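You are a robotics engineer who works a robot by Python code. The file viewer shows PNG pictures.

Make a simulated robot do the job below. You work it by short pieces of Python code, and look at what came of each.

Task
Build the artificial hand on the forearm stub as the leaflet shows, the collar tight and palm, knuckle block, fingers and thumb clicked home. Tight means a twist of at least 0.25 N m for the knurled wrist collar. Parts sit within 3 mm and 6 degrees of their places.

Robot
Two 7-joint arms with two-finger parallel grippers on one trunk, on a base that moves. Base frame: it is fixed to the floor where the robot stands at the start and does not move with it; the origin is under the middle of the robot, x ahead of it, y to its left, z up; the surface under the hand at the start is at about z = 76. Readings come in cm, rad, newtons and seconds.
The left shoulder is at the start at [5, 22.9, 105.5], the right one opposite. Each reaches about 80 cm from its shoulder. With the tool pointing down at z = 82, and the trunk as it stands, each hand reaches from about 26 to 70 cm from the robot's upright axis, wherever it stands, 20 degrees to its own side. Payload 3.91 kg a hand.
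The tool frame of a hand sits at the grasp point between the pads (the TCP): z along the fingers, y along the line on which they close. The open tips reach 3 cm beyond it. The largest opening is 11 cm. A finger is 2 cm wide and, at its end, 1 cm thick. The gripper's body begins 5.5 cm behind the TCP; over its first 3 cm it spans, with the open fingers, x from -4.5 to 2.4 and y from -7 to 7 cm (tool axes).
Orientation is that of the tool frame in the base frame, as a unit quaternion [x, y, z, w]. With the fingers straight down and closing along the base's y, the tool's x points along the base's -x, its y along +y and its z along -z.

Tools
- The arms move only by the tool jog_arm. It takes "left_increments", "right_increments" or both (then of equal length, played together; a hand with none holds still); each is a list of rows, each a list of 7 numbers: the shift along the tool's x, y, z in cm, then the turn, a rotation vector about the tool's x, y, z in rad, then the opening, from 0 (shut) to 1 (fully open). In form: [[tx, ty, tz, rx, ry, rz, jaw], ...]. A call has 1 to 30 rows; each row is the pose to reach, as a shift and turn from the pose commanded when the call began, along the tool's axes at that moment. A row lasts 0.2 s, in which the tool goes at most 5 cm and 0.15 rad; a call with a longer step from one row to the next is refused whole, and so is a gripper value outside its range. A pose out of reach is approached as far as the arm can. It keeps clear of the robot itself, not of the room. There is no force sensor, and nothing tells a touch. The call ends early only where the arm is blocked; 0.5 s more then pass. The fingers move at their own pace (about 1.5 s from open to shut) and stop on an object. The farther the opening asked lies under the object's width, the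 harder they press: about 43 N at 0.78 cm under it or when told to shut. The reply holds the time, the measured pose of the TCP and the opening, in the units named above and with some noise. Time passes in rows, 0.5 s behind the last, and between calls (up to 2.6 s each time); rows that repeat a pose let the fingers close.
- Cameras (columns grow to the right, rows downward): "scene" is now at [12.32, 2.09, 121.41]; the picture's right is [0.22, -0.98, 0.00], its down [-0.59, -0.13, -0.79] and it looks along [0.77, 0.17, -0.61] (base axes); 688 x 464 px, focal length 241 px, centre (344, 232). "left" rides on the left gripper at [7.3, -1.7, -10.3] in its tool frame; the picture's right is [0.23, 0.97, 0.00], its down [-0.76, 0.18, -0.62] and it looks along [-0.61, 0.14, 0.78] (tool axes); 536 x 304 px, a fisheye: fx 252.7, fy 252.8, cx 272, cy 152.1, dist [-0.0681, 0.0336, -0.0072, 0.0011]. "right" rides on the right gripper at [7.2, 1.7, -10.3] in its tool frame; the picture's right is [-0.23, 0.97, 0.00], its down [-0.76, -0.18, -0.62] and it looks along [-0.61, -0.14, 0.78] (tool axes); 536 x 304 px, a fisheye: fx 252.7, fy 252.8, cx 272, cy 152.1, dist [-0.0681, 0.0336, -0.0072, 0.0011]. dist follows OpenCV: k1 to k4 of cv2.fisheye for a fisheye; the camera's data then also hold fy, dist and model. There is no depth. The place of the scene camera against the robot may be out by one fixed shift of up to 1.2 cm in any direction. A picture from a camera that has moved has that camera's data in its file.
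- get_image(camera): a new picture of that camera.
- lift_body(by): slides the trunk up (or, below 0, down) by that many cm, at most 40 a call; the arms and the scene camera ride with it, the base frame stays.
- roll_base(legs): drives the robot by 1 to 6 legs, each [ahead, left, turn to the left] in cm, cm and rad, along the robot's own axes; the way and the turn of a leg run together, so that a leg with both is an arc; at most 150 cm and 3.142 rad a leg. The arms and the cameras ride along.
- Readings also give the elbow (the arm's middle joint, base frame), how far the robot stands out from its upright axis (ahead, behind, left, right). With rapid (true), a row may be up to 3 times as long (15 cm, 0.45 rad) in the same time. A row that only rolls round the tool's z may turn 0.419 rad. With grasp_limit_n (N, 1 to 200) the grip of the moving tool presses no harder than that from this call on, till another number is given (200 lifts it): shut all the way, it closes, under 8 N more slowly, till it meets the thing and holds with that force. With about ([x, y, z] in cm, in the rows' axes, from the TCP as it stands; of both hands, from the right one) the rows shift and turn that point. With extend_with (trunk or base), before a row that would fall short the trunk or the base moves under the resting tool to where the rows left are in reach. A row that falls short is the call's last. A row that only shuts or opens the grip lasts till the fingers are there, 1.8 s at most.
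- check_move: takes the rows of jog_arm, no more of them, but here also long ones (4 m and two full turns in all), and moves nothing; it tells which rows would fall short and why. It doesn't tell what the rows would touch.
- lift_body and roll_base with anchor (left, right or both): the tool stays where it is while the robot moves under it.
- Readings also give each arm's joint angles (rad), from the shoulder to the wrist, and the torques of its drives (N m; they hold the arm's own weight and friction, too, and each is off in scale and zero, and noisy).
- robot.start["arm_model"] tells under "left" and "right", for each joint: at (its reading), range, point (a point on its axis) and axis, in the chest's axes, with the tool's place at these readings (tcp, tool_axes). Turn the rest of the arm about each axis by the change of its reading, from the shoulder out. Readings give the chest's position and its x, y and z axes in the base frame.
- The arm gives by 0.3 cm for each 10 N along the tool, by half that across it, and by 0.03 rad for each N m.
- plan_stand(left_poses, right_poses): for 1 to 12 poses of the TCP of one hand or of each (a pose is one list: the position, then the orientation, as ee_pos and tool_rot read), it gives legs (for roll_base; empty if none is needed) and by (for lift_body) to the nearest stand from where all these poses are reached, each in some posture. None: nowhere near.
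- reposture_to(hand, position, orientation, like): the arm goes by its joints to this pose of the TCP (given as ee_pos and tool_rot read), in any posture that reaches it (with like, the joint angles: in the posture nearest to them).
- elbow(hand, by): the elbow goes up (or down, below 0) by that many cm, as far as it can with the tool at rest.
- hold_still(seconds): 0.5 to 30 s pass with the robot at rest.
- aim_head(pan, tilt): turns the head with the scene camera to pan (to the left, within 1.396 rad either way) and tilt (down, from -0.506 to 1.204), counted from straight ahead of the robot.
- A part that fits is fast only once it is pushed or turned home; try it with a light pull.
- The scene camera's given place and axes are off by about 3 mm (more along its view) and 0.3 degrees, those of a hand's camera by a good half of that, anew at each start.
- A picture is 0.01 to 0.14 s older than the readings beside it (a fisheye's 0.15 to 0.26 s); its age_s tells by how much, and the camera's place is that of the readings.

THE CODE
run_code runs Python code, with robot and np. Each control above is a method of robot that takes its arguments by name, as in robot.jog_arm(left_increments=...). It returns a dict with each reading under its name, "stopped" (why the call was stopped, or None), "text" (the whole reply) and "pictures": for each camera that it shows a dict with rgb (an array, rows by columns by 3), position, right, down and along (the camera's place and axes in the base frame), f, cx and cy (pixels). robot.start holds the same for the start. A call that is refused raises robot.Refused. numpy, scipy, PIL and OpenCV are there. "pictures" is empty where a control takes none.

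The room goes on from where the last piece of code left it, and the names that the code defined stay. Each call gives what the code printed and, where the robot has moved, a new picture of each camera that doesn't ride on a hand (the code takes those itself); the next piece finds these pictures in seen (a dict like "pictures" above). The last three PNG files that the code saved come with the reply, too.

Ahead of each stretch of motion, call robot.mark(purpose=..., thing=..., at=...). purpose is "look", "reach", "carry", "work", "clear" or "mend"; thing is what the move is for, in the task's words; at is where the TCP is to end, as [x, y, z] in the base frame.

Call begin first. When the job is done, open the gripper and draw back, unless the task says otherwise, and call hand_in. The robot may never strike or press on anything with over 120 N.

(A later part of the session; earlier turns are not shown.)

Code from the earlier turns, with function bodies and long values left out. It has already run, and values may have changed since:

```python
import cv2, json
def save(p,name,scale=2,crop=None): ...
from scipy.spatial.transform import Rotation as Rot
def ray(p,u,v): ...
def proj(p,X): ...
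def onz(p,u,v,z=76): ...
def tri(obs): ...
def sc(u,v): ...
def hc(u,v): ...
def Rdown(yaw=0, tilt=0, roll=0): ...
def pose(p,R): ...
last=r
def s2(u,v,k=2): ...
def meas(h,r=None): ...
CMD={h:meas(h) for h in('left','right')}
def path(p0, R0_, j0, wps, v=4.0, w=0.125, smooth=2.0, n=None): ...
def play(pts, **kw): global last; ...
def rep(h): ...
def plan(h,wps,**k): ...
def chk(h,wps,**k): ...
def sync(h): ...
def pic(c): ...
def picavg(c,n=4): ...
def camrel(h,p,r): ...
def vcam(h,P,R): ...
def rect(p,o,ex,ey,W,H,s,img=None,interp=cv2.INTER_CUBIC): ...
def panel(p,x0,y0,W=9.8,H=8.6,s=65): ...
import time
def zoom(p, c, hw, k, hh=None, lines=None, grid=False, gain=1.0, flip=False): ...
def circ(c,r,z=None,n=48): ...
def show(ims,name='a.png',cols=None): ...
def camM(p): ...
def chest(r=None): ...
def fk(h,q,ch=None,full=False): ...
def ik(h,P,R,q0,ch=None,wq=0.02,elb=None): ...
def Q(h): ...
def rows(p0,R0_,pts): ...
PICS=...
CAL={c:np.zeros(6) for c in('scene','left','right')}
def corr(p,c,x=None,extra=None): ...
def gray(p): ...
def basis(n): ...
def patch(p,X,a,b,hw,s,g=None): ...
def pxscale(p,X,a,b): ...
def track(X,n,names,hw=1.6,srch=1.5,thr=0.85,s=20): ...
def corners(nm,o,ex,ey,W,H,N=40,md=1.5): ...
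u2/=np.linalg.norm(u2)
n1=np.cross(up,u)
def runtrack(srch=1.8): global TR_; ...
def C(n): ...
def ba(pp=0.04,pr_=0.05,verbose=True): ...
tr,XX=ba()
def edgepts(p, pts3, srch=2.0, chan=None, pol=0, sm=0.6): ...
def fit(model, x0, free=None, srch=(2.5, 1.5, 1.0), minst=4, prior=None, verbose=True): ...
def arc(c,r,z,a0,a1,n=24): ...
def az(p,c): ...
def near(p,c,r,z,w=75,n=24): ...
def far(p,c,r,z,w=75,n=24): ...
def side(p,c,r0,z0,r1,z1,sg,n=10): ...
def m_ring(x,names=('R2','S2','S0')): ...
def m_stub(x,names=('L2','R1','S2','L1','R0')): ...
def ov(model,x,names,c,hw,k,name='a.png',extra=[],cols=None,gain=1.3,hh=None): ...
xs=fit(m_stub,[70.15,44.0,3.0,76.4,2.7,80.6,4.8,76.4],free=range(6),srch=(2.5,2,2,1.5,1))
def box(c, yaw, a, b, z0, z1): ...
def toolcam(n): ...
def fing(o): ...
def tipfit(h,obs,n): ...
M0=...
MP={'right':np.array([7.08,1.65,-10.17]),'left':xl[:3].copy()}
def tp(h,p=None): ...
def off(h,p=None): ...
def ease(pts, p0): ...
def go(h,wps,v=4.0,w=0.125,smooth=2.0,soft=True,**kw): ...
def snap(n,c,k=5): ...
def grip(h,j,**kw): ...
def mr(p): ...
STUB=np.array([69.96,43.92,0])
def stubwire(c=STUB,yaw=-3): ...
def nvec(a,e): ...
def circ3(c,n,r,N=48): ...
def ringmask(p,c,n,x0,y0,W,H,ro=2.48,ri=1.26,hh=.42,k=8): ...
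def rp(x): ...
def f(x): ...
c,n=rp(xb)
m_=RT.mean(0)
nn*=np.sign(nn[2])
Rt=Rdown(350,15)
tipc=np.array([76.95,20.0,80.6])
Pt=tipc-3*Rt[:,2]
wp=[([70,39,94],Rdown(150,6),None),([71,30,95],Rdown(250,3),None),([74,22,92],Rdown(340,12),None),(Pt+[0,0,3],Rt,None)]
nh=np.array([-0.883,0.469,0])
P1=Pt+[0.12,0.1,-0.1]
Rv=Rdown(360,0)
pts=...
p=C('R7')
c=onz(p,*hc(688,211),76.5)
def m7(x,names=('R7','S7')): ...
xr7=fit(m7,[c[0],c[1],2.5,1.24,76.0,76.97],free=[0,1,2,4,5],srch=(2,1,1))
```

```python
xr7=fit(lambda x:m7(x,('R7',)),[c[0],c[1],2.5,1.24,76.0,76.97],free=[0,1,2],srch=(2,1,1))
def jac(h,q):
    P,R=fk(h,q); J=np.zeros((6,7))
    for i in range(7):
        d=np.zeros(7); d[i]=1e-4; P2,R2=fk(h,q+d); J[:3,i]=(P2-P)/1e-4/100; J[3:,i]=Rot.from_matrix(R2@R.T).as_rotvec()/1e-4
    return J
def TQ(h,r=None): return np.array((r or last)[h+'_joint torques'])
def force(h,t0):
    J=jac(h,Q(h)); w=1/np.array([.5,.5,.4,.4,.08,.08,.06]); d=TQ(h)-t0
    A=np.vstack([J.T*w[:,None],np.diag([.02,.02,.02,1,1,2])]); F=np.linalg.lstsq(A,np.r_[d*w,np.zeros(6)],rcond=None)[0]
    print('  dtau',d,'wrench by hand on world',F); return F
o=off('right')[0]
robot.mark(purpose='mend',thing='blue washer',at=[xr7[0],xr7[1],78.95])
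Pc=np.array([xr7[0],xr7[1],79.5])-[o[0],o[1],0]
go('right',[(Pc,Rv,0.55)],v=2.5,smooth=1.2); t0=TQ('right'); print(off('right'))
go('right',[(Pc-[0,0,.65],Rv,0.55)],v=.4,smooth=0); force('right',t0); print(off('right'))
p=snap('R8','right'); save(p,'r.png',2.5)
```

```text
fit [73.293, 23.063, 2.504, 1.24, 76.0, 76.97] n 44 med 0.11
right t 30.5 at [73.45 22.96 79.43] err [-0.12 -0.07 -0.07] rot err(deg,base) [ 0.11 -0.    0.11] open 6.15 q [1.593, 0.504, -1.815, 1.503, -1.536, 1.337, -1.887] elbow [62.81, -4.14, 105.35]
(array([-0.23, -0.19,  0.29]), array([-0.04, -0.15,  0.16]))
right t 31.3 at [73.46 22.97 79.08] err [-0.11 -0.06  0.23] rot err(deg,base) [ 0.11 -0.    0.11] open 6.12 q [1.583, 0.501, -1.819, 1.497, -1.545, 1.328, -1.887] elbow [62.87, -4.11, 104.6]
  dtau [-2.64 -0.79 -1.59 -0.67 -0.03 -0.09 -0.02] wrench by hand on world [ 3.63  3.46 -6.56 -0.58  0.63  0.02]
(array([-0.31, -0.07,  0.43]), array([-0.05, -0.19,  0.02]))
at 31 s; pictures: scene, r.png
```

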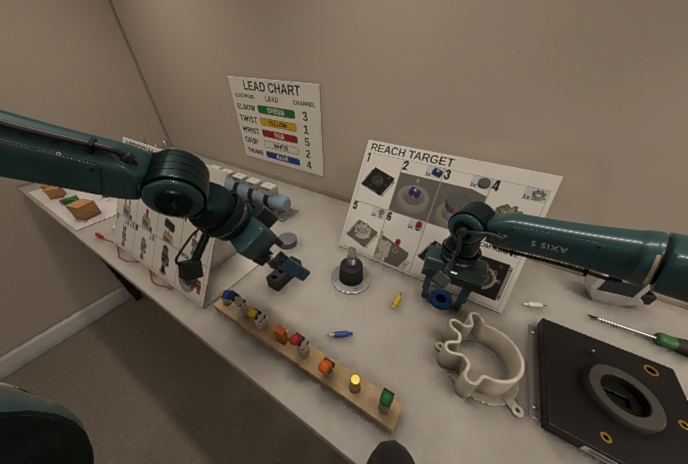

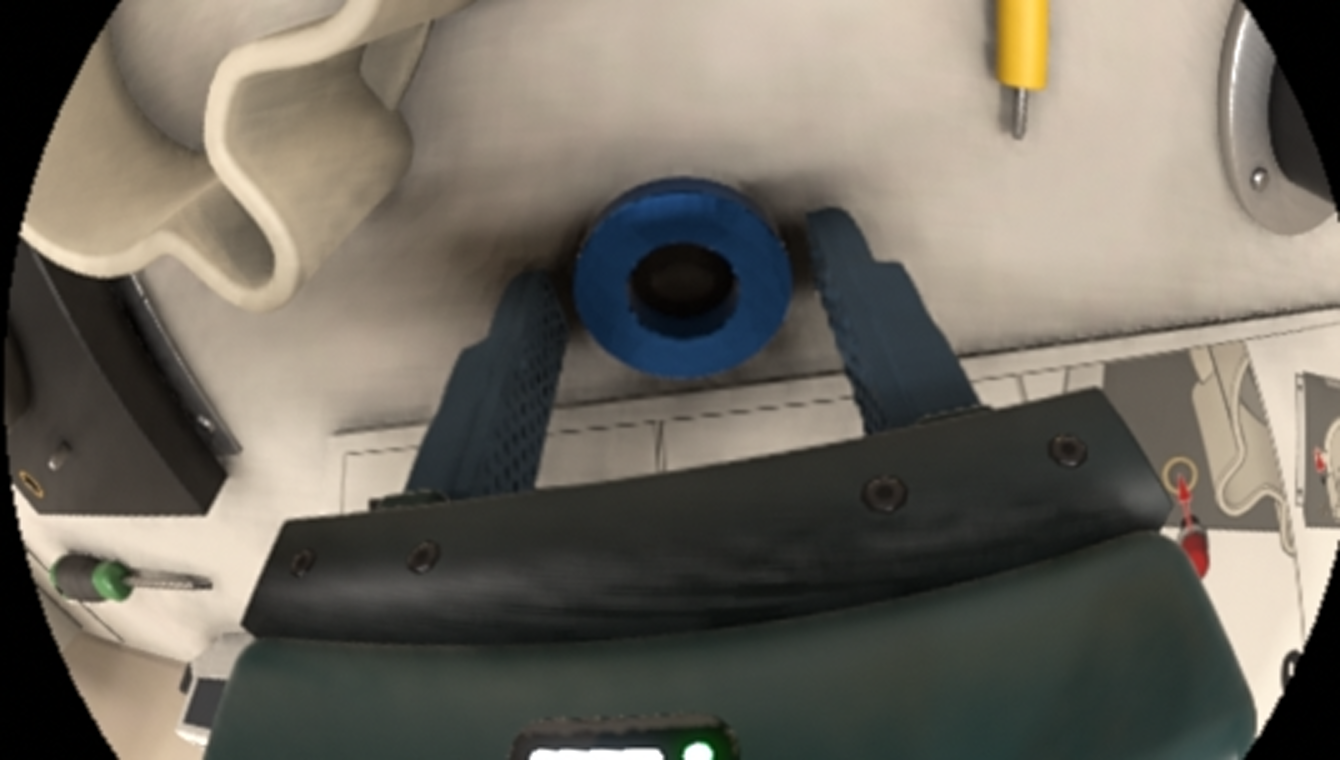

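```python
P=CMD['right'][0]+[0,0,0.2]
play({'right':[(P,Rv,0.5),(P,Rv,0.0)]},grasp_limit_n=12)
pa=snap('R9','right')
go('right',[(P+[0,0,3],None,None)],v=1.0,smooth=1.2)
pb=snap('R10','right')
def toolfit(n,x0):
    # washer pose in tool frame from its silhouette (level assumed)
    p=toolcam2(n); return p
def toolcam2(n):
    p,c=PICS[n]; q=dict(p); q['position']=MP[c].copy(); M=M0[c]@Rot.from_rotvec(CAL[c][3:]).as_matrix(); q['right'],q['down'],q['along']=M.T; return q
W=[circ3([0,0,2.1],[0,0,1],2.5),circ3([0,0,2.9],[0,0,1],2.5)]
show([zoom(toolcam2(n),(272,112),62,5,lines=W,gain=1.5) for n in('R9','R10')])
```

```text
right t 32.8 at [73.46 22.97 79.08] err [-0.11 -0.06  0.03] rot err(deg,base) [ 0.11 -0.    0.11] open 4.8 q [1.583, 0.501, -1.819, 1.497, -1.543, 1.33, -1.887] elbow [62.87, -4.11, 104.6]
right t 34.1 at [73.57 23.13 82.07] err [-0.    0.1   0.02] rot err(deg,base) [ 0.11 -0.    0.11] open 4.8 q [1.632, 0.511, -1.791, 1.518, -1.51, 1.384, -1.883] elbow [62.53, -4.02, 106.5]
at 34 s; pictures: scene, a.png
```

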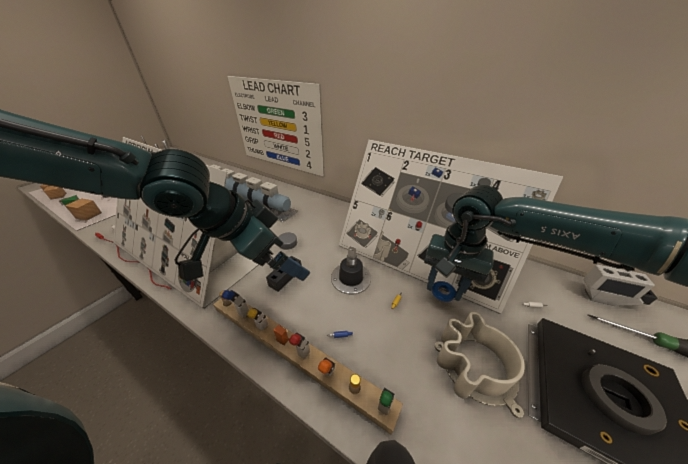

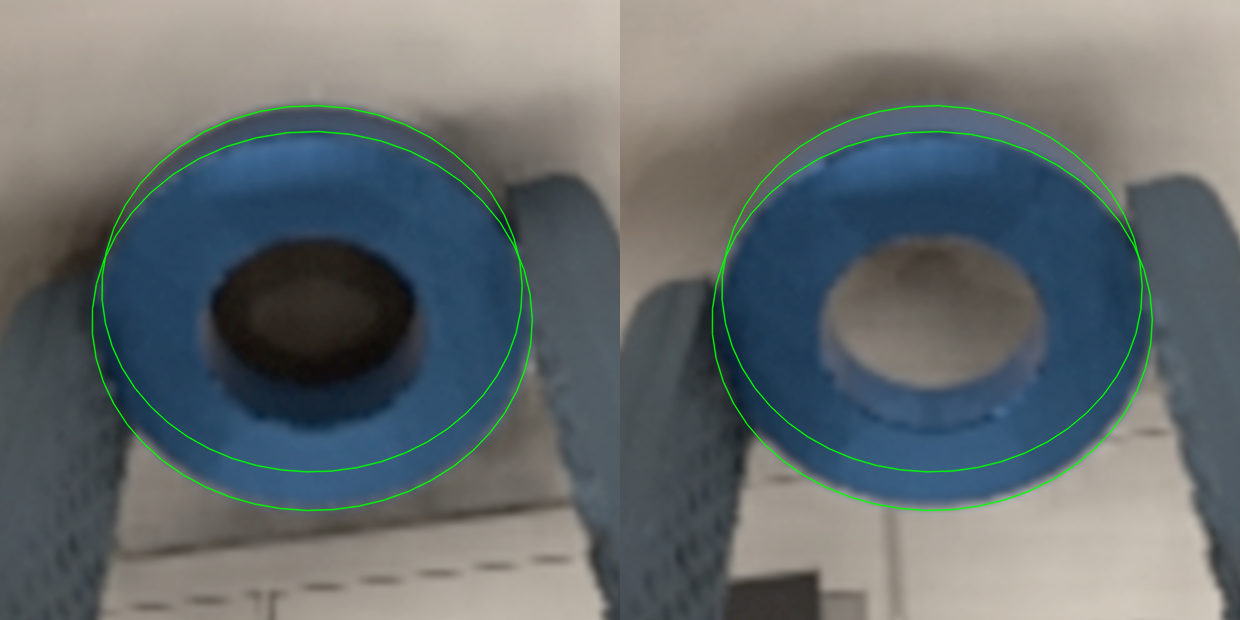

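```python
def toolflat(n):
    # camera in a frame = tool frame turned so that z is up (x ahead): X=-tx, Y=ty, Z=-tz
    q=toolcam2(n); D=np.diag([-1,1,-1.])
    for k in('position','right','down','along'): q[k]=D@q[k]
    return q
p=toolflat('R10'); xh=fit(mr(p),[0,0,2.45,1.22,-3.0,-2.05],free=[0,1,2,3,5],srch=(3,2,1))
ringT=np.array([-xh[0],xh[1],3.0])
o=off('right')[0]; print(o)
Ph=STUB+[0,0,86.7]-Rv@ringT-o
robot.mark(purpose='carry',thing='blue washer',at=[69.96,43.92,84.0])
go('right',[([72,28,91],None,None),(Ph+[0,-2,2],None,None),(Ph,None,None)],v=3)
p=snap('R11','right'); snap('L11','left'); snap('S11','scene'); print(off('right'))
P,R=tp('right',PICS['R11'][0]); rb=P+R@ringT; print('ring bottom',rb)
ov(None,None,('R11','L11','S11'),[70,43.9,85],5.5,520,extra=stubwire()+[circ(rb,2.45,rb[2]+.1),circ(rb,2.45,rb[2]+.9),circ(rb,1.22,rb[2]+.9)])
```

```text
fit [-0.061, 0.028, 2.457, 1.261, -3.0, -1.935] n 92 med 0.1
[-0.24 -0.02  0.28]
right t 36.9 at [70.26 43.81 89.32] err [ 0.  -0.1 -0.1] rot err(deg,base) [-0.11 -0.23  0.11] open 4.8 q [1.693, -0.168, -1.695, 0.838, -1.386, 1.546, -1.885] elbow [59.15, 15.94, 108.53]
(array([-0.28, -0.01,  0.05]), array([-0.07, -0.19,  0.16]))
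ring bottom [69.92 43.92 86.47]
at 37 s; pictures: scene, a.png
```

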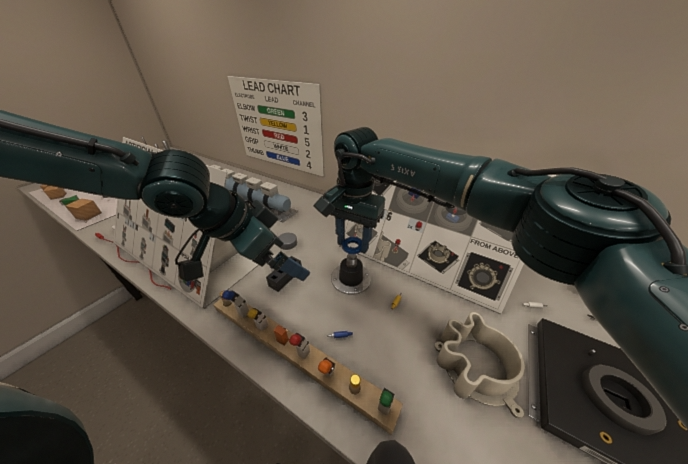

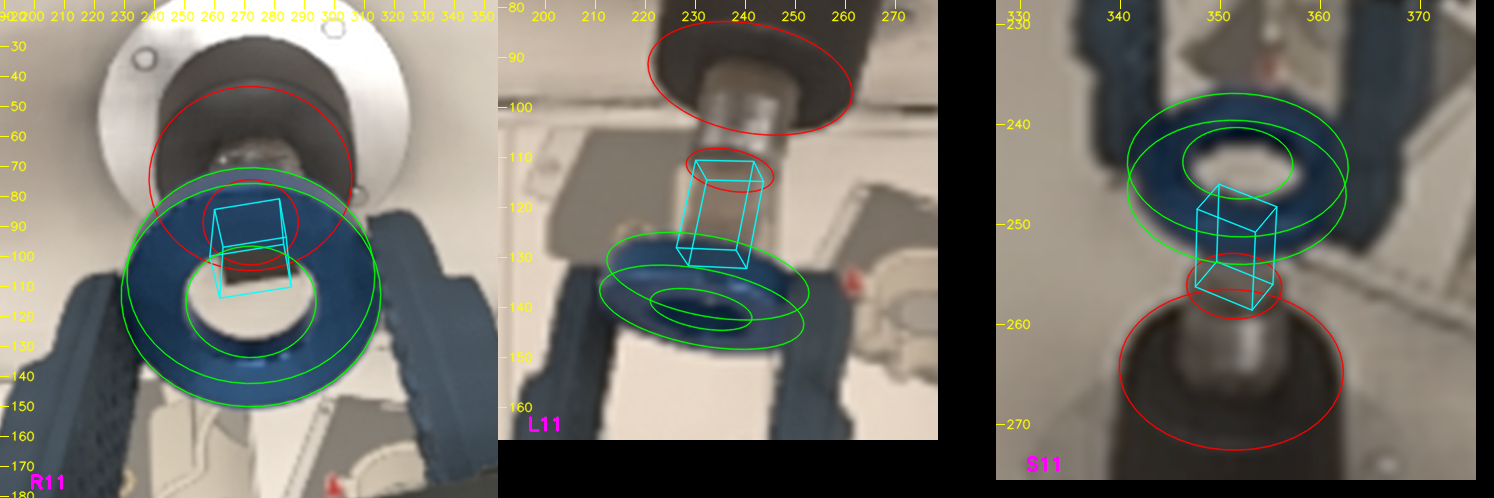

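```python
for k in ('R4','R9','R10','L5','S6','S1'): PICS.pop(k+'x',None)
nn2=nn.copy(); a_,b_,_=basis(nn2)
def onplane(p,u_,v_,m,n): d=ray(p,u_,v_); o=p['position']; return o+d*((m-o)@n)/(d@n)
FE2=[]
up2=np.cross(u2,nn2); up2*=np.sign(up2[2]); up2/=np.linalg.norm(up2); uu2=np.cross(up2,nn2); uu2*=np.sign(uu2[1])
LO2=m_+uu2*(52-25.8)+up2*12
for X in corners('S2',LO2,-uu2,-up2,41,28,110,1.3): FE2.append((X,nn2))
names=[n for n in PICS if n not in('R4','R9','R10','S1','S6','LA','LB','LC')]
t0=time.time(); TRb=[track(X,n,names,hw=1.3,srch=0.7,thr=0.9) for X,n in FE2]
from collections import Counter
print(Counter(o[0] for t in TRb if len(t)>1 for o in t),time.time()-t0)
FE1=[(X,(n1 if X[1]>68 and X[2]>78 else np.array([0,0,1.]))) for X in XX if not (X[0]>75 and X[2]>77.5 and X[1]<55)]
TRa=[track(X,n,[k for k in PICS if k not in('R4','R9','R10','S1','S6')],hw=1.4,srch=0.7,thr=0.9) for X,n in FE1]
TR_=TRa+TRb
for k in ('R4','R9','R10','S6'): PICS.pop(k,None)
t0=time.time(); tr,XX2=ba(pp=0.08,pr_=0.1); print(time.time()-t0)
```

```text
Counter({'S2': 65, 'S0': 59, 'S7': 53, 'L1': 46, 'S5': 46, 'L2': 36, 'R6': 34, 'S11': 32, 'L5': 32, 'R1': 32, 'R7': 27, 'R5': 25, 'L11': 23, 'R11': 11, 'R8': 9, 'R0': 8, 'L0': 1}) 13.709614753723145
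scene [ 0.71 -0.76 -0.34] [-0.21  0.24 -0.27] +- [0.09 0.12 0.09] [0.09 0.08 0.07]
left [ 0.17  0.01 -0.05] [-0.21 -0.09 -0.06] +- [0.07 0.09 0.07] [0.09 0.08 0.07]
right [-0.03  0.08  0.16] [-0.12 -0.02  0.2 ] +- [0.06 0.08 0.08] [0.08 0.07 0.07]
S0 89 med px 0.07 [ 0.03 -0.01  0.02] [-0.    0.02 -0.02]
S1 0 med px - [-0.  0. -0.] [-0. -0. -0.]
S2 90 med px 0.06 [-0.01 -0.02 -0.01] [-0.02  0.   -0.  ]
L0 35 med px 0.08 [ 0.04 -0.    0.04] [ 0.08 -0.02 -0.01]
L1 71 med px 0.04 [ 0.02  0.04 -0.05] [-0.07 -0.06  0.02]
LA 6 med px 0.05 [ 0.01 -0.12 -0.03] [ 0.09  0.   -0.01]
LB 24 med px 0.06 [0.03 0.01 0.01] [-0.01  0.03  0.14]
LC 17 med px 0.05 [0.01 0.12 0.  ] [-0.06 -0.    0.  ]
L2 39 med px 0.08 [ 0.   -0.05  0.02] [-0.1   0.2  -0.22]
R0 11 med px 0.08 [ 0.01 -0.04  0.03] [ 0.01  0.01 -0.05]
R1 38 med px 0.05 [ 0.01 -0.05 -0.  ] [0.05 0.04 0.12]
R2 0 med px - [-0. -0. -0.] [-0. -0. -0.]
R3 0 med px - [ 0. -0. -0.] [-0.  0.  0.]
R5 27 med px 0.06 [-0.01 -0.01  0.  ] [-0.06 -0.01  0.07]
L5 35 med px 0.05 [-0.03  0.01 -0.01] [ 0.01 -0.08  0.01]
S5 70 med px 0.05 [-0.    0.01 -0.  ] [ 0.01  0.   -0.  ]
R6 36 med px 0.05 [ 0.03  0.06 -0.03] [-0.01  0.08 -0.03]
R7 30 med px 0.04 [-0.01  0.04  0.02] [-0.04 -0.07  0.01]
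S7 76 med px 0.04 [-0.01  0.   -0.01] [-0.01  0.   -0.01]
R8 10 med px 0.05 [ 0.05 -0.04  0.06] [ 0.02 -0.01 -0.04]
R11 13 med px 0.08 [-0.09  0.07 -0.05] [-0.01 -0.05 -0.01]
L11 26 med px 0.05 [-0.04 -0.    0.  ] [-0.01 -0.09  0.05]
S11 54 med px 0.04 [-0.01  0.   -0.  ] [-0.    0.01 -0.  ]
21.589678287506104
at 37 s; pictures: none, as the robot has not moved
```

```python
def m_stub2(x,names=('L5','R1','S5','L1','R0','R5','R11','L11')):
    cx,cy,rb,zb,rt,zt,rf,zf=x; out=[]
    for n in names:
        p=C(n); a=az(p,x)
        out+=[(p,near(p,x,rb,zb,60)),(p,side(p,x,rb,zb+1,rt,zt-.4,1)),(p,side(p,x,rb,zb+1,rt,zt-.4,-1))]
        if n!='R11': out+=[(p,arc(x,rt,zt,a+95,a+130,8)),(p,arc(x,rt,zt,a-130,a-95,8))]
    return out
xs=fit(m_stub2,xs,free=range(6),srch=(2.5,2,1.5,1))
for n in('R5','R11','L11','R1'):
    print(n,end=' '); fit(lambda x:m_stub2(x,(n,)),xs,free=[0,1],srch=(2.5,1.5,1))
STUB=np.array([xs[0],xs[1],0])
MP['right']=np.array([7.05,1.65,-10.13])
def tp(h,p=None):
    p=p or pic(h); R=camM(p)@M0[h].T; q=corr(p,h); return q['position']-R@MP[h],R
ov(m_stub2,xs,('R5','R11','L11'),[70,43.9,82],5,520,extra=stubwire(STUB))
```

```text
fit [69.893, 43.942, 3.055, 76.648, 2.683, 80.9, 4.8, 76.4] n 443 med 0.17
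R5 fit [69.889, 43.921, 3.055, 76.648, 2.683, 80.9, 4.8, 76.4] n 54 med 0.12
R11 fit [69.862, 43.95, 3.055, 76.648, 2.683, 80.9, 4.8, 76.4] n 28 med 0.11
L11 fit [69.892, 43.951, 3.055, 76.648, 2.683, 80.9, 4.8, 76.4] n 60 med 0.1
R1 fit [69.952, 43.974, 3.055, 76.648, 2.683, 80.9, 4.8, 76.4] n 60 med 0.1
at 37 s; pictures: a.png
```

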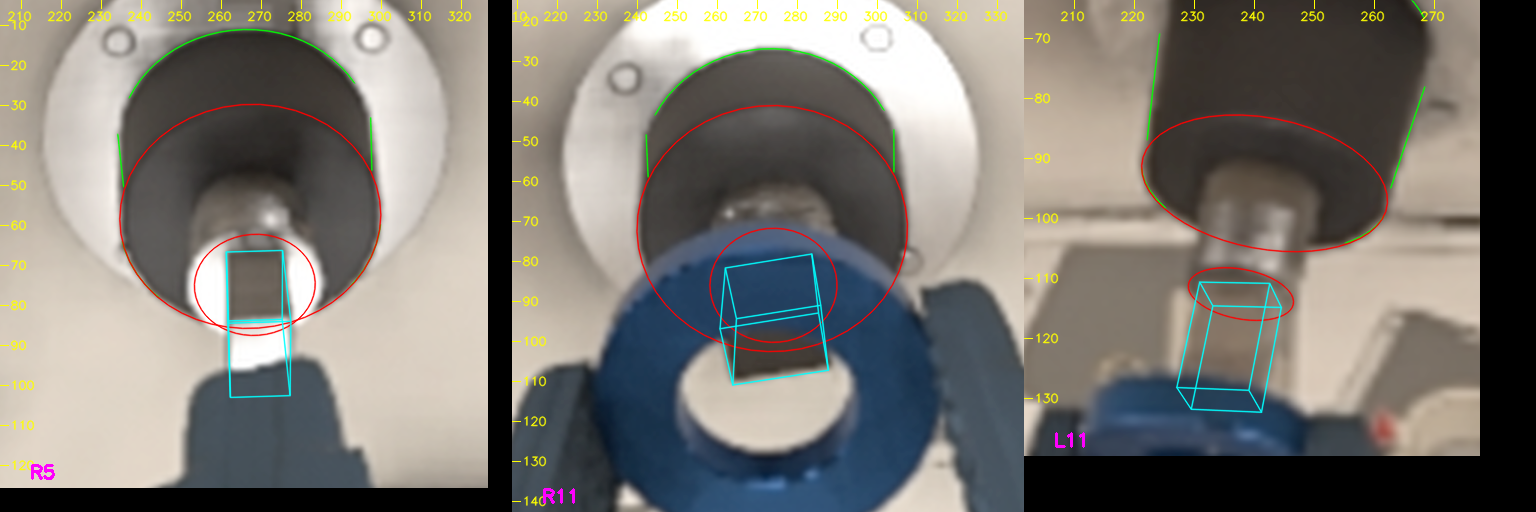

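```python
def tpn(n):
    q=C(n); h=PICS[n][1]; R=camM(q)@(M0[h]@Rot.from_rotvec(CAL[h][3:]).as_matrix()).T; return q['position']-R@MP[h],R
p=toolflat('R11'); xh=fit(mr(p),xh,free=[0,1,2,3,5],srch=(3,2,1)); ringT=np.array([-xh[0],xh[1],3.0])
P,R=tpn('R11'); rb=P+R@ringT; print('ring',rb)
def go(h,wps,v=4.0,w=0.125,smooth=2.0,soft=True,rest=0,**kw):
    pts=plan(h,wps,v=v,w=w,smooth=smooth)
    if soft: pts=ease(pts,CMD[h])
    return play({h:pts+[pts[-1]]*rest},**kw)
d=STUB+[0,0,84.1]-rb
go('right',[(CMD['right'][0]+d,None,None)],v=1.5,smooth=1.2); t0=TQ('right')
snap('R12','right'); snap('L12','left'); snap('S12','scene')
P,R=tpn('R12'); rb=P+R@ringT; print('ring',rb,rb-STUB)
ov(None,None,('R12','L12','S12'),[70,43.9,83.5],4.5,520,extra=stubwire(STUB)+[circ(STUB,3.055,76.65),circ(rb,2.45,rb[2]+.1),circ(rb,2.45,rb[2]+.9),circ(rb,1.22,rb[2]+.9)])
```

```text
fit [-0.018, 0.037, 2.479, 1.236, -3.0, -2.029] n 92 med 0.14
ring [70.02 43.78 86.59]
right t 38.1 at [70.12 44.01 86.95] err [-0.01 -0.06  0.03] rot err(deg,base) [-0.11 -0.23  0.11] open 4.8 q [1.655, -0.166, -1.714, 0.85, -1.407, 1.508, -1.874] elbow [59.26, 16.11, 107.45]
ring [69.84 43.99 84.13] [-0.05  0.05 84.13]
at 38 s; pictures: scene, a.png
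```

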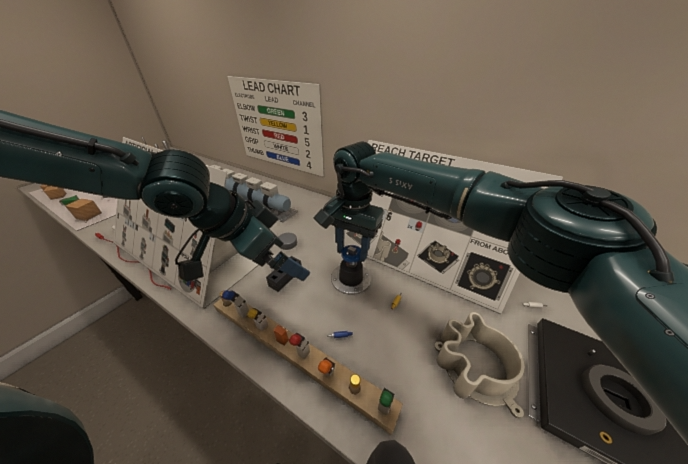

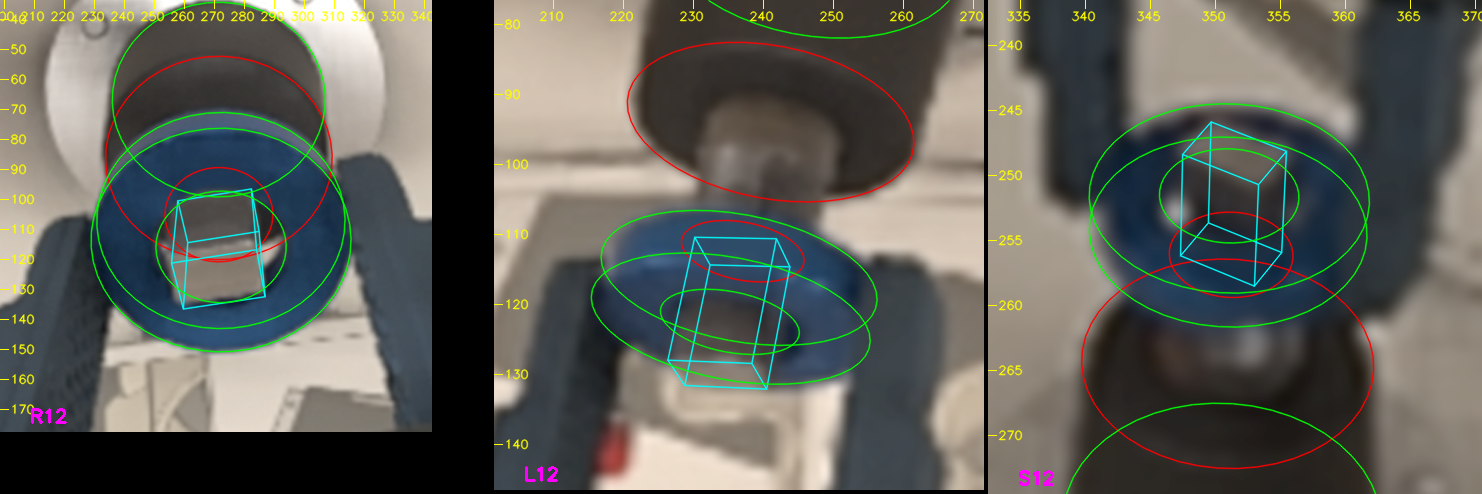

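```python
P0=CMD['right'][0]+[0.03,-0.03,0]
go('right',[(P0-[0,0,1.3],None,None)],v=.7,smooth=.8,soft=False); F=force('right',t0)
if abs(F[2])<6 and meas('right')[0][2]-CMD['right'][0][2]<0.25:
    go('right',[(P0-[0,0,3.1],None,None)],v=1,smooth=.8); F=force('right',t0)
snap('R13','right'); snap('L13','left'); snap('S13','scene')
P,R=tpn('R13'); rb=P+R@ringT; print('ring',rb,rb-STUB)
ov(None,None,('R13','L13','S13'),[70,43.9,82.5],4.5,520,extra=stubwire(STUB)+[circ(rb,2.45,rb[2]+.1),circ(rb,2.45,rb[2]+.9),circ(rb,1.22,rb[2]+.9)])
```

```text
right t 39.0 at [70.08 44.   85.44] err [-0.08 -0.04 -0.18] rot err(deg,base) [-0.11 -0.23  0.11] open 4.8 q [1.63, -0.168, -1.726, 0.85, -1.419, 1.485, -1.873] elbow [59.24, 16.15, 106.83]
  dtau [-0.05  0.24 -0.04  0.59 -0.03 -0.03  0.05] wrench by hand on world [-2.57 -2.96 -0.17  0.58 -0.53 -0.05]
right t 40.0 at [70.02 43.95 83.94] err [-0.14 -0.09  0.12] rot err(deg,base) [-0.11 -0.23  0.11] open 4.8 q [1.604, -0.171, -1.74, 0.845, -1.431, 1.463, -1.874] elbow [59.37, 16.07, 105.94]
  dtau [-3.39 -0.37 -1.21  0.11  0.02 -0.07 -0.02] wrench by hand on world [ 1.05  1.8  -6.8  -0.26  0.2   0.02]
ring [69.84 43.97 81.28] [-0.05  0.03 81.28]
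at 40 s; pictures: scene, a.png
```

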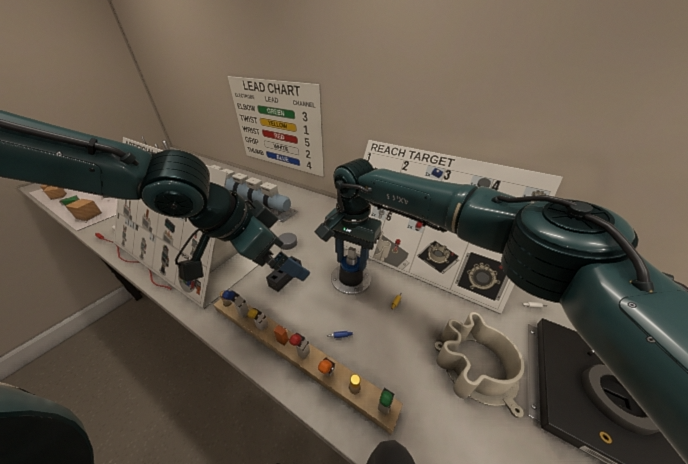

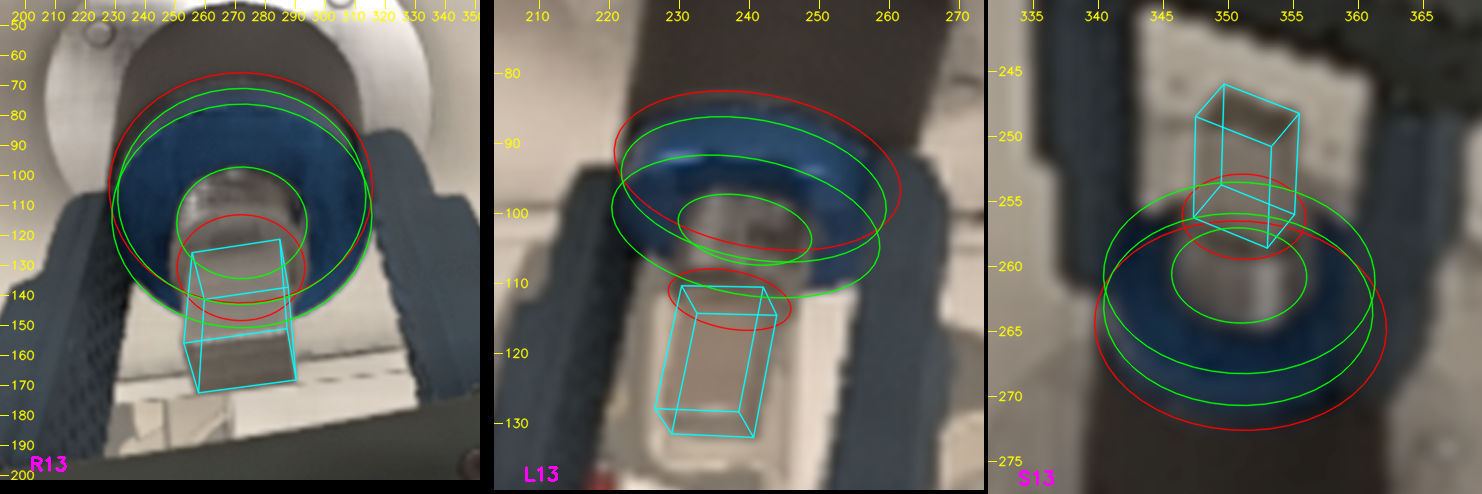

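```python
MP['right']=np.array([7.2,1.68,-10.41]); MP['left']=np.array([7.32,-1.5,-10.38])
p=C('S0')
def topview(p,x0,x1,y0,y1,z,s=20):
    im=np.ascontiguousarray(rect(p,[x1,y1,z],[0,-1,0],[-1,0,0],y1-y0,x1-x0,s))
    st=5 if x1-x0>15 else 1
    for x in range(int(np.ceil(x0/st))*st,int(x1)+1,st): cv2.putText(im,str(x),(0,int((x1-x)*s)+4),0,.4,(255,255,0),1,cv2.LINE_AA); cv2.line(im,(22,int((x1-x)*s)),(30,int((x1-x)*s)),(255,255,0))
    for y in range(int(np.ceil(y0/st))*st,int(y1)+1,st): cv2.putText(im,str(y),(int((y1-y)*s)-8,22),0,.4,(255,255,0),1,cv2.LINE_AA); cv2.line(im,(int((y1-y)*s),0),(int((y1-y)*s),8),(255,255,0))
    return im
show([topview(p,45,85,-50,-10,77.5,18)])
print(tri([(C('S0'),501,274),(C('L0'),*hc(41,284)),(C('R1'),*hc(48,195)),(C('L5'),*hc(46,236))]))
for yaw in (-20,-45,-70):
    chk('right',[([70,43.9,90],None,.6),([66,20,96],Rdown(yaw/3),None),([61.5,-20,93],Rdown(yaw),None),([61.5,-27.3,86],None,None)])
    print(ik('right',np.array([61.5,-27.3,80]),Rdown(yaw),Q('right'),elb=112))
```

```text
(array([ 62.08, -28.63,  76.78]), [[-0.2, 0.2], [0.2, 0.1], [-0.3, 0.6], [-0.3, -0.2]])
23 rows: every row is in reach
(array([ 0.78,  1.91, -1.23,  1.77, -1.4 ,  1.12, -2.66]), np.float64(1.4908486198608646e-05))
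23 rows: every row is in reach
(array([ 0.78,  1.91, -1.23,  1.77, -1.4 ,  1.12, -2.22]), np.float64(1.277402855064373e-05))
23 rows: every row is in reach
(array([ 0.78,  1.91, -1.23,  1.77, -1.4 ,  1.12, -1.78]), np.float64(1.8723200913551946e-05))
at 40 s; pictures: scene, a.png
```

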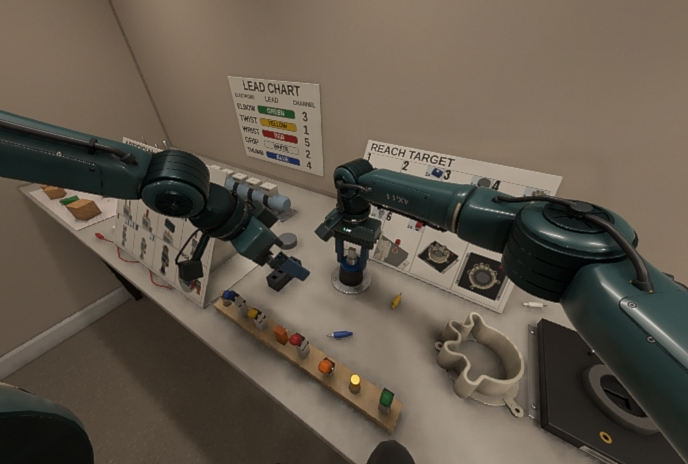

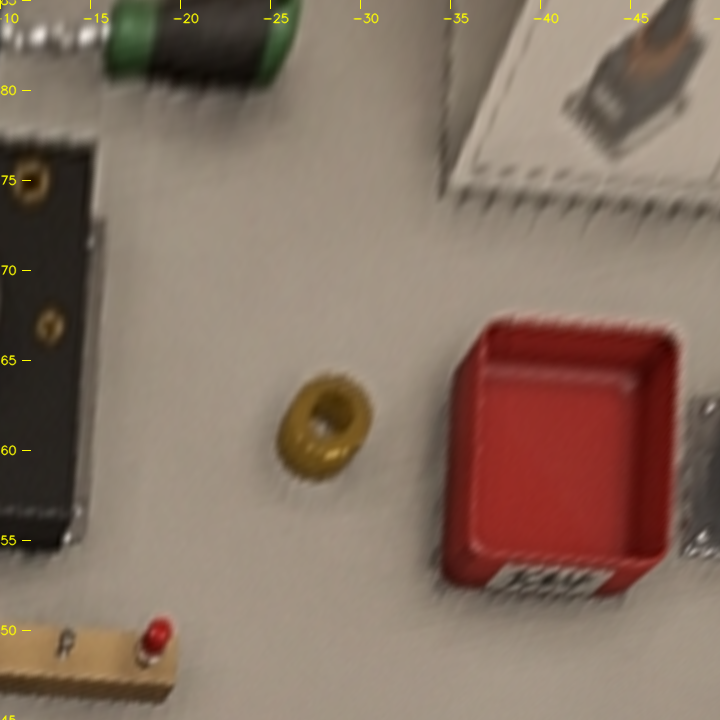

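```python
robot.mark(purpose='clear',thing='blue washer',at=[70,43.9,90])
P0=CMD['right'][0]; Rc=Rdown(-45)
play({'right':[(P0+[0,0,.1],Rv,0.58)]+path(P0+[0,0,.1],Rv,.58,[(P0+[0,0,6.5],None,.6)],v=3,smooth=1.0)})
robot.mark(purpose='reach',thing='wrist collar',at=[62.1,-28.6,79])
go('right',[([67,25,95],Rdown(-12),None),([62.3,-20,92],Rdown(-42),None),([62.3,-28.6,84],Rc,None)],v=4.5,rest=1)
p=snap('R14','right'); snap('L14','left'); snap('S14','scene')
save(p,'r.png',2.5)
ov(None,None,('L14','S14'),[70,43.9,82.5],4.5,520,extra=[circ(STUB,2.45,81.1),circ(STUB,2.45,81.9)])
```

```text
right t 41.5 at [70.12 43.95 90.31] err [-0.04 -0.09 -0.01] rot err(deg,base) [-0.11 -0.23  0.23] open 6.55 q [1.707, -0.169, -1.681, 0.836, -1.384, 1.564, -1.883] elbow [58.87, 16.14, 109.13]
right t 46.0 at [ 62.28 -28.55  83.74] err [-0.02  0.05 -0.26] rot err(deg,base) [ 0.19  0.17 -0.03] open 6.55 q [1.876, 1.906, -1.847, 1.726, -1.663, 1.6, -2.257] elbow [32.22, -29.68, 102.16]
at 46 s; pictures: scene, r.png, a.png
```

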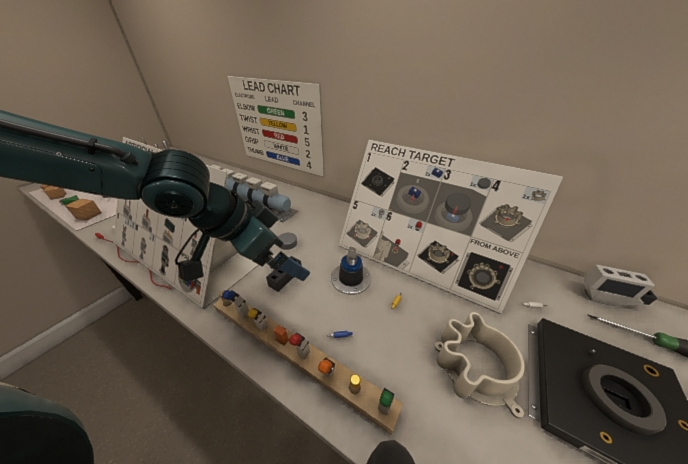

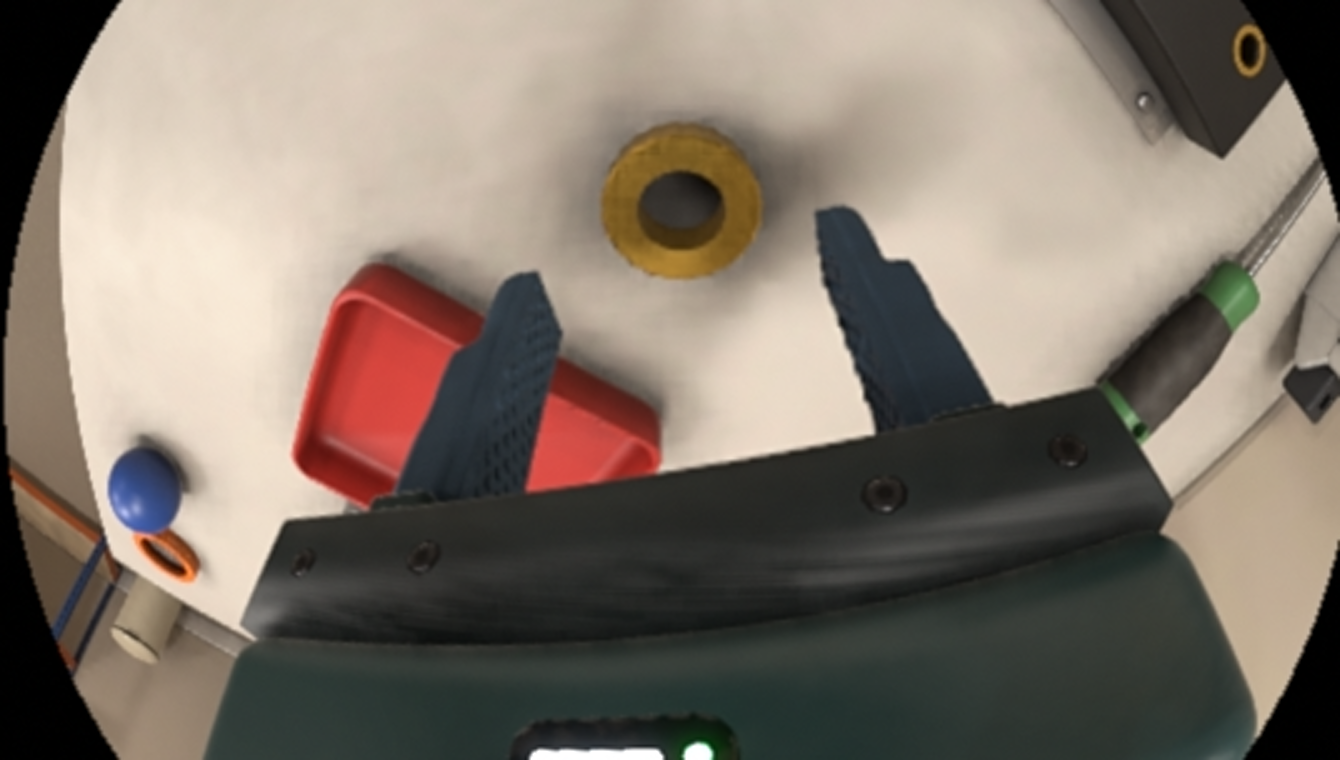

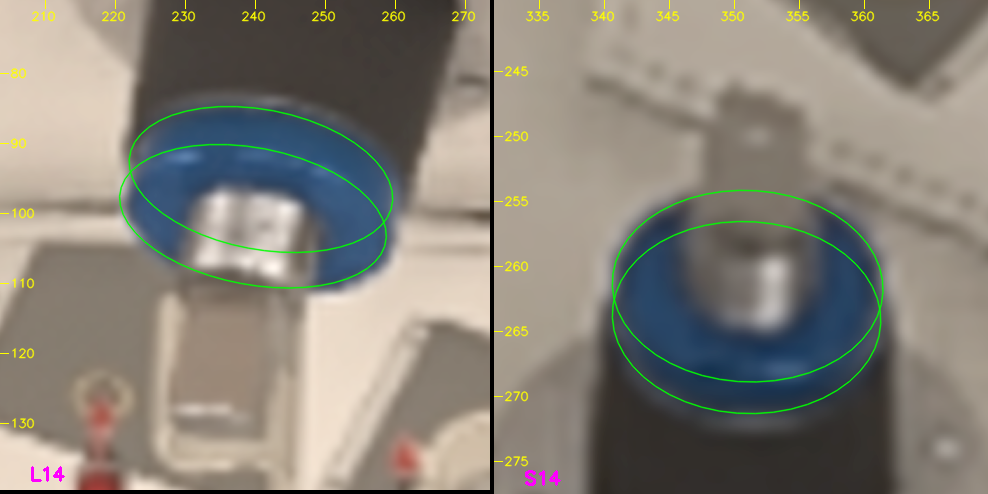

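```python
p=C('R14'); c=onz(p,*hc(682,200),76.8); print(c)
xc=fit(mr(p),[c[0],c[1],2.35,1.25,76.0,77.6],free=[0,1,2,3,5],srch=(2.5,1.5,1))
ov(lambda x,n:mr(p)(x),xc,('R14',),c,3.2,800)
print(off('right'))
```

```text
[ 61.88 -28.45  76.8 ]
fit [61.858, -28.494, 2.294, 1.227, 76.0, 77.628] n 96 med 0.12
(array([-0.3 , -0.18, -0.19]), array([ 0.14,  0.12, -0.09]))
at 46 s; pictures: a.png
```

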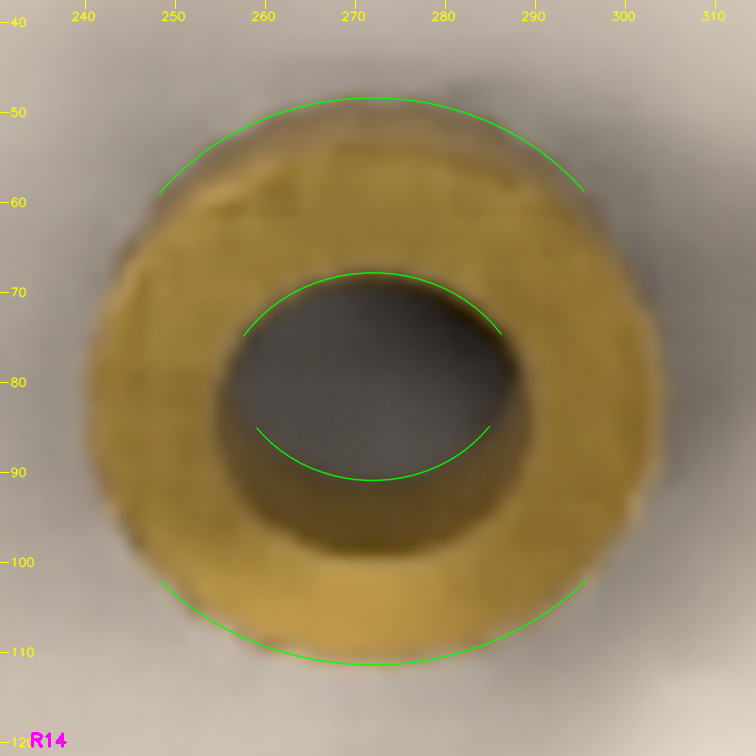

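```python
o=off('right')[0]; o[2]=0.0
Pg=np.array([xc[0],xc[1],79.25])-o
go('right',[(Pg,Rc,0.53)],v=2.5,smooth=1.2,soft=False)
grip('right',0.0,grasp_limit_n=15)
snap('R15','right'); print(off('right')); zc0=tpn('R15')[0][2]
robot.mark(purpose='carry',thing='wrist collar',at=[69.9,43.9,86.5])
go('right',[(Pg+[0,0,3],None,None)],v=1.5,smooth=1.2)
snap('R16','right')
ims=[]
for n in('R15','R16'):
    p=toolflat(n); xh=fit(mr(p),[0,0,2.29,1.22,76-zc0,77.6-zc0],free=[0,1,2,3,5],srch=(3,2,1)); ims.append(zoom(p,(272,115),60,5,lines=[m[1] for m in mr(p)(xh)],gain=1.2))
show(ims)
```

```text
right t 47.5 at [ 61.96 -28.24  79.19] err [-0.19  0.08 -0.06] rot err(deg,base) [ 0.19  0.17 -0.03] open 5.78 q [1.817, 1.894, -1.957, 1.719, -1.669, 1.433, -2.244] elbow [32.24, -29.71, 102.68]
right t 49.1 at [ 61.97 -28.24  79.2 ] err [-0.18  0.08 -0.05] rot err(deg,base) [ 0.09  0.21 -0.03] open 4.48 q [1.817, 1.894, -1.957, 1.719, -1.669, 1.435, -2.244] elbow [32.24, -29.71, 102.68]
(array([-0.15, -0.29, -0.13]), array([0.02, 0.22, 0.04]))
right t 50.5 at [ 62.1  -28.27  82.15] err [-0.05  0.05 -0.1 ] rot err(deg,base) [ 0.26  0.02 -0.03] open 4.5 q [1.871, 1.909, -1.897, 1.735, -1.672, 1.548, -2.25] elbow [31.95, -29.56, 102.0]
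fit [0.035, 0.044, 2.311, 1.204, -3.116, -1.58] n 93 med 0.19
fit [0.003, 0.048, 2.273, 1.241, -3.116, -1.482] n 96 med 0.2
at 51 s; pictures: scene, a.png
```

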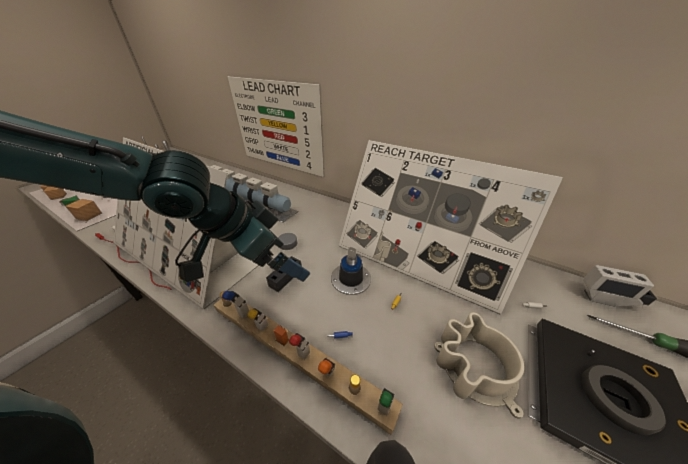

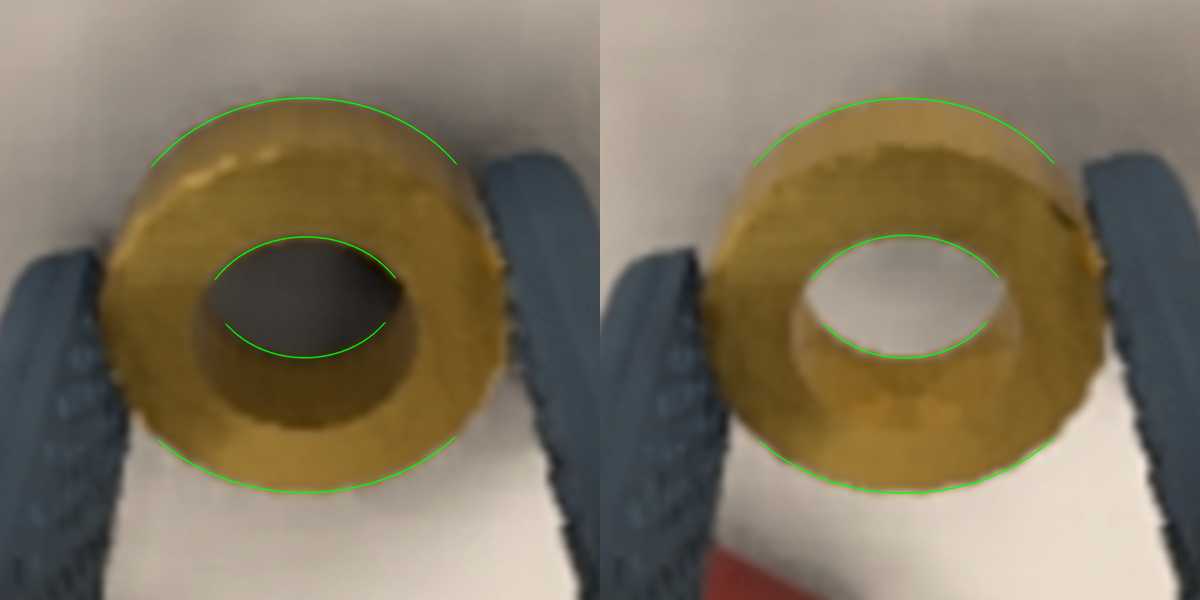

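```python
colT=np.array([-0.02,0.045,3.12]); Rs=Rdown(52)
Ph=STUB+[0,0,86.7]-Rs@colT-np.array([-0.2,-0.1,0.0])
wp=[([62.5,-24,90],Rdown(-40),None),([66,20,94],Rdown(20),None),(Ph+[-.5,-4,2.5],Rdown(48),None),(Ph,Rs,None)]
go('right',wp,v=4,rest=1)
snap('R17','right'); snap('L17','left'); snap('S17','scene')
p=toolflat('R17'); xh=fit(mr(p),xh,free=[0,1,2,3,5],srch=(3,2,1))
P,R=tpn('R17'); rb=P+R@colT; print('collar',rb,rb-STUB,off('right'))
def colw(rb): return [circ(rb,2.29,rb[2]+.1),circ(rb,2.29,rb[2]+1.5),circ(rb,1.22,rb[2]+1.5)]
ov(None,None,('R17','L17','S17'),[70,43.9,85],5.5,520,extra=stubwire(STUB)+[circ(STUB,3.055,76.65)]+colw(rb))
```

```text
right t 55.5 at [70.11 44.11 89.73] err [-0.01  0.11 -0.09] rot err(deg,base) [-0.16 -0.2  -0.2 ] open 4.5 q [1.682, -0.173, -1.669, 0.831, -1.412, 1.56, -2.786] elbow [59.26, 16.15, 108.98]
fit [0.019, 0.049, 2.298, 1.237, -3.116, -1.523] n 89 med 0.2
collar [70.09 44.07 86.65] [ 0.2   0.13 86.65] (array([-0.01,  0.04, -0.05]), array([-0.13, -0.19, -0.07]))
at 55 s; pictures: scene, a.png
```

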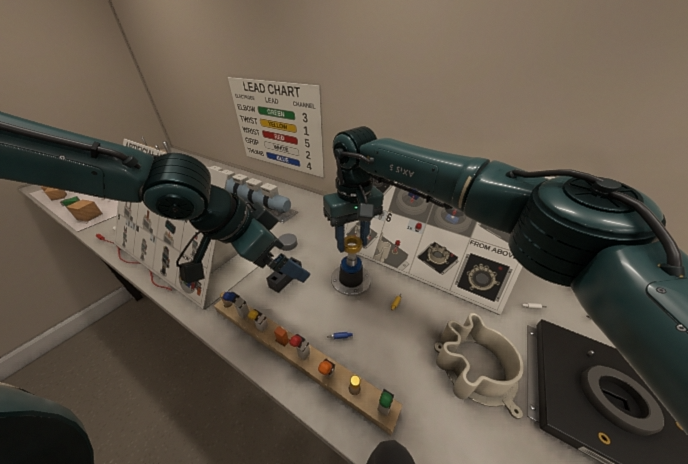

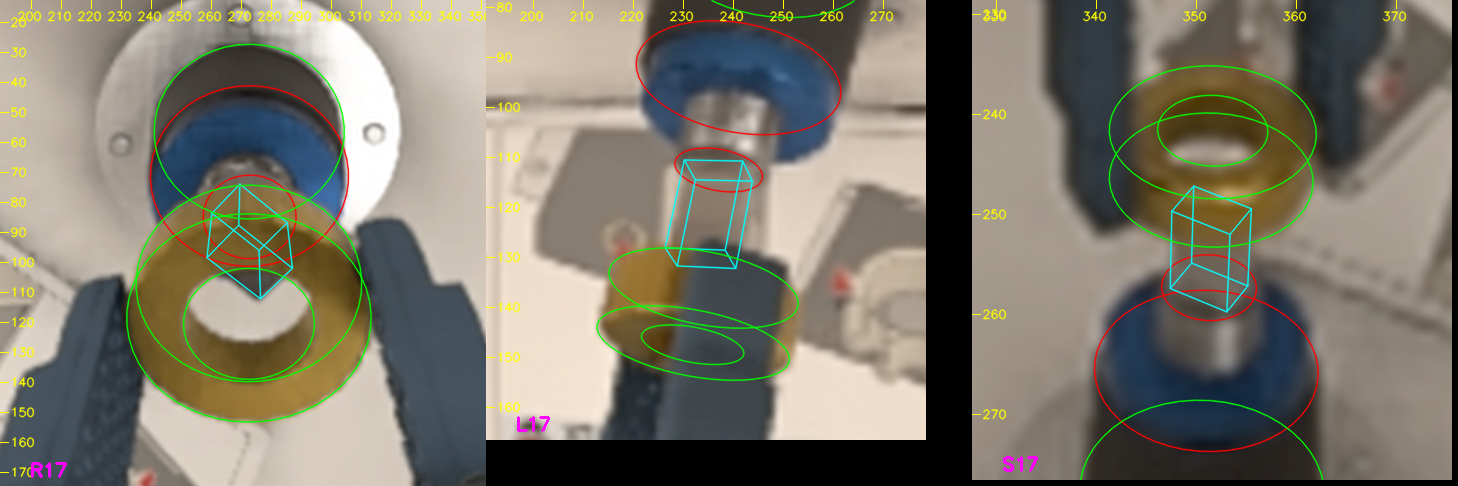

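```python
d=STUB+[0,0,84.0]-rb
go('right',[(CMD['right'][0]+d*[1,1,.3],None,None),(CMD['right'][0]+d,None,None)],v=1.5,smooth=1.0,rest=1); t0=TQ('right')
snap('R18','right'); P,R=tpn('R18'); rb=P+R@colT; print('collar',rb-STUB)
d=STUB-rb; d[2]=-0.9
go('right',[(CMD['right'][0]+d*[1,1,.2],None,None),(CMD['right'][0]+d,None,None)],v=.4,smooth=0.5,soft=False,rest=1); force('right',t0)
snap('R19','right'); snap('L19','left'); snap('S19','scene')
P,R=tpn('R19'); rb=P+R@colT; print('collar',rb-STUB)
ov(None,None,('R19','L19','S19'),[70,43.9,83.5],4.5,520,extra=stubwire(STUB)+colw(rb))
```

```text
right t 56.7 at [69.91 43.85 87.22] err [-0.01 -0.02  0.05] rot err(deg,base) [-0.16 -0.2  -0.3 ] open 4.5 q [1.642, -0.155, -1.691, 0.869, -1.435, 1.517, -2.765] elbow [59.38, 15.69, 107.4]
collar [-0.02 -0.03 84.04]
right t 57.7 at [69.91 43.96 86.36] err [-0.03  0.07  0.09] rot err(deg,base) [-0.16 -0.2  -0.3 ] open 4.5 q [1.627, -0.161, -1.7, 0.864, -1.443, 1.503, -2.766] elbow [59.24, 15.86, 106.89]
  dtau [ 0.93 -0.1  -0.05  0.54  0.02  0.05 -0.03] wrench by hand on world [-2.24 -2.09  1.45  0.34 -0.4   0.03]
collar [-0.03 -0.07 83.16]
at 58 s; pictures: scene, a.png
```

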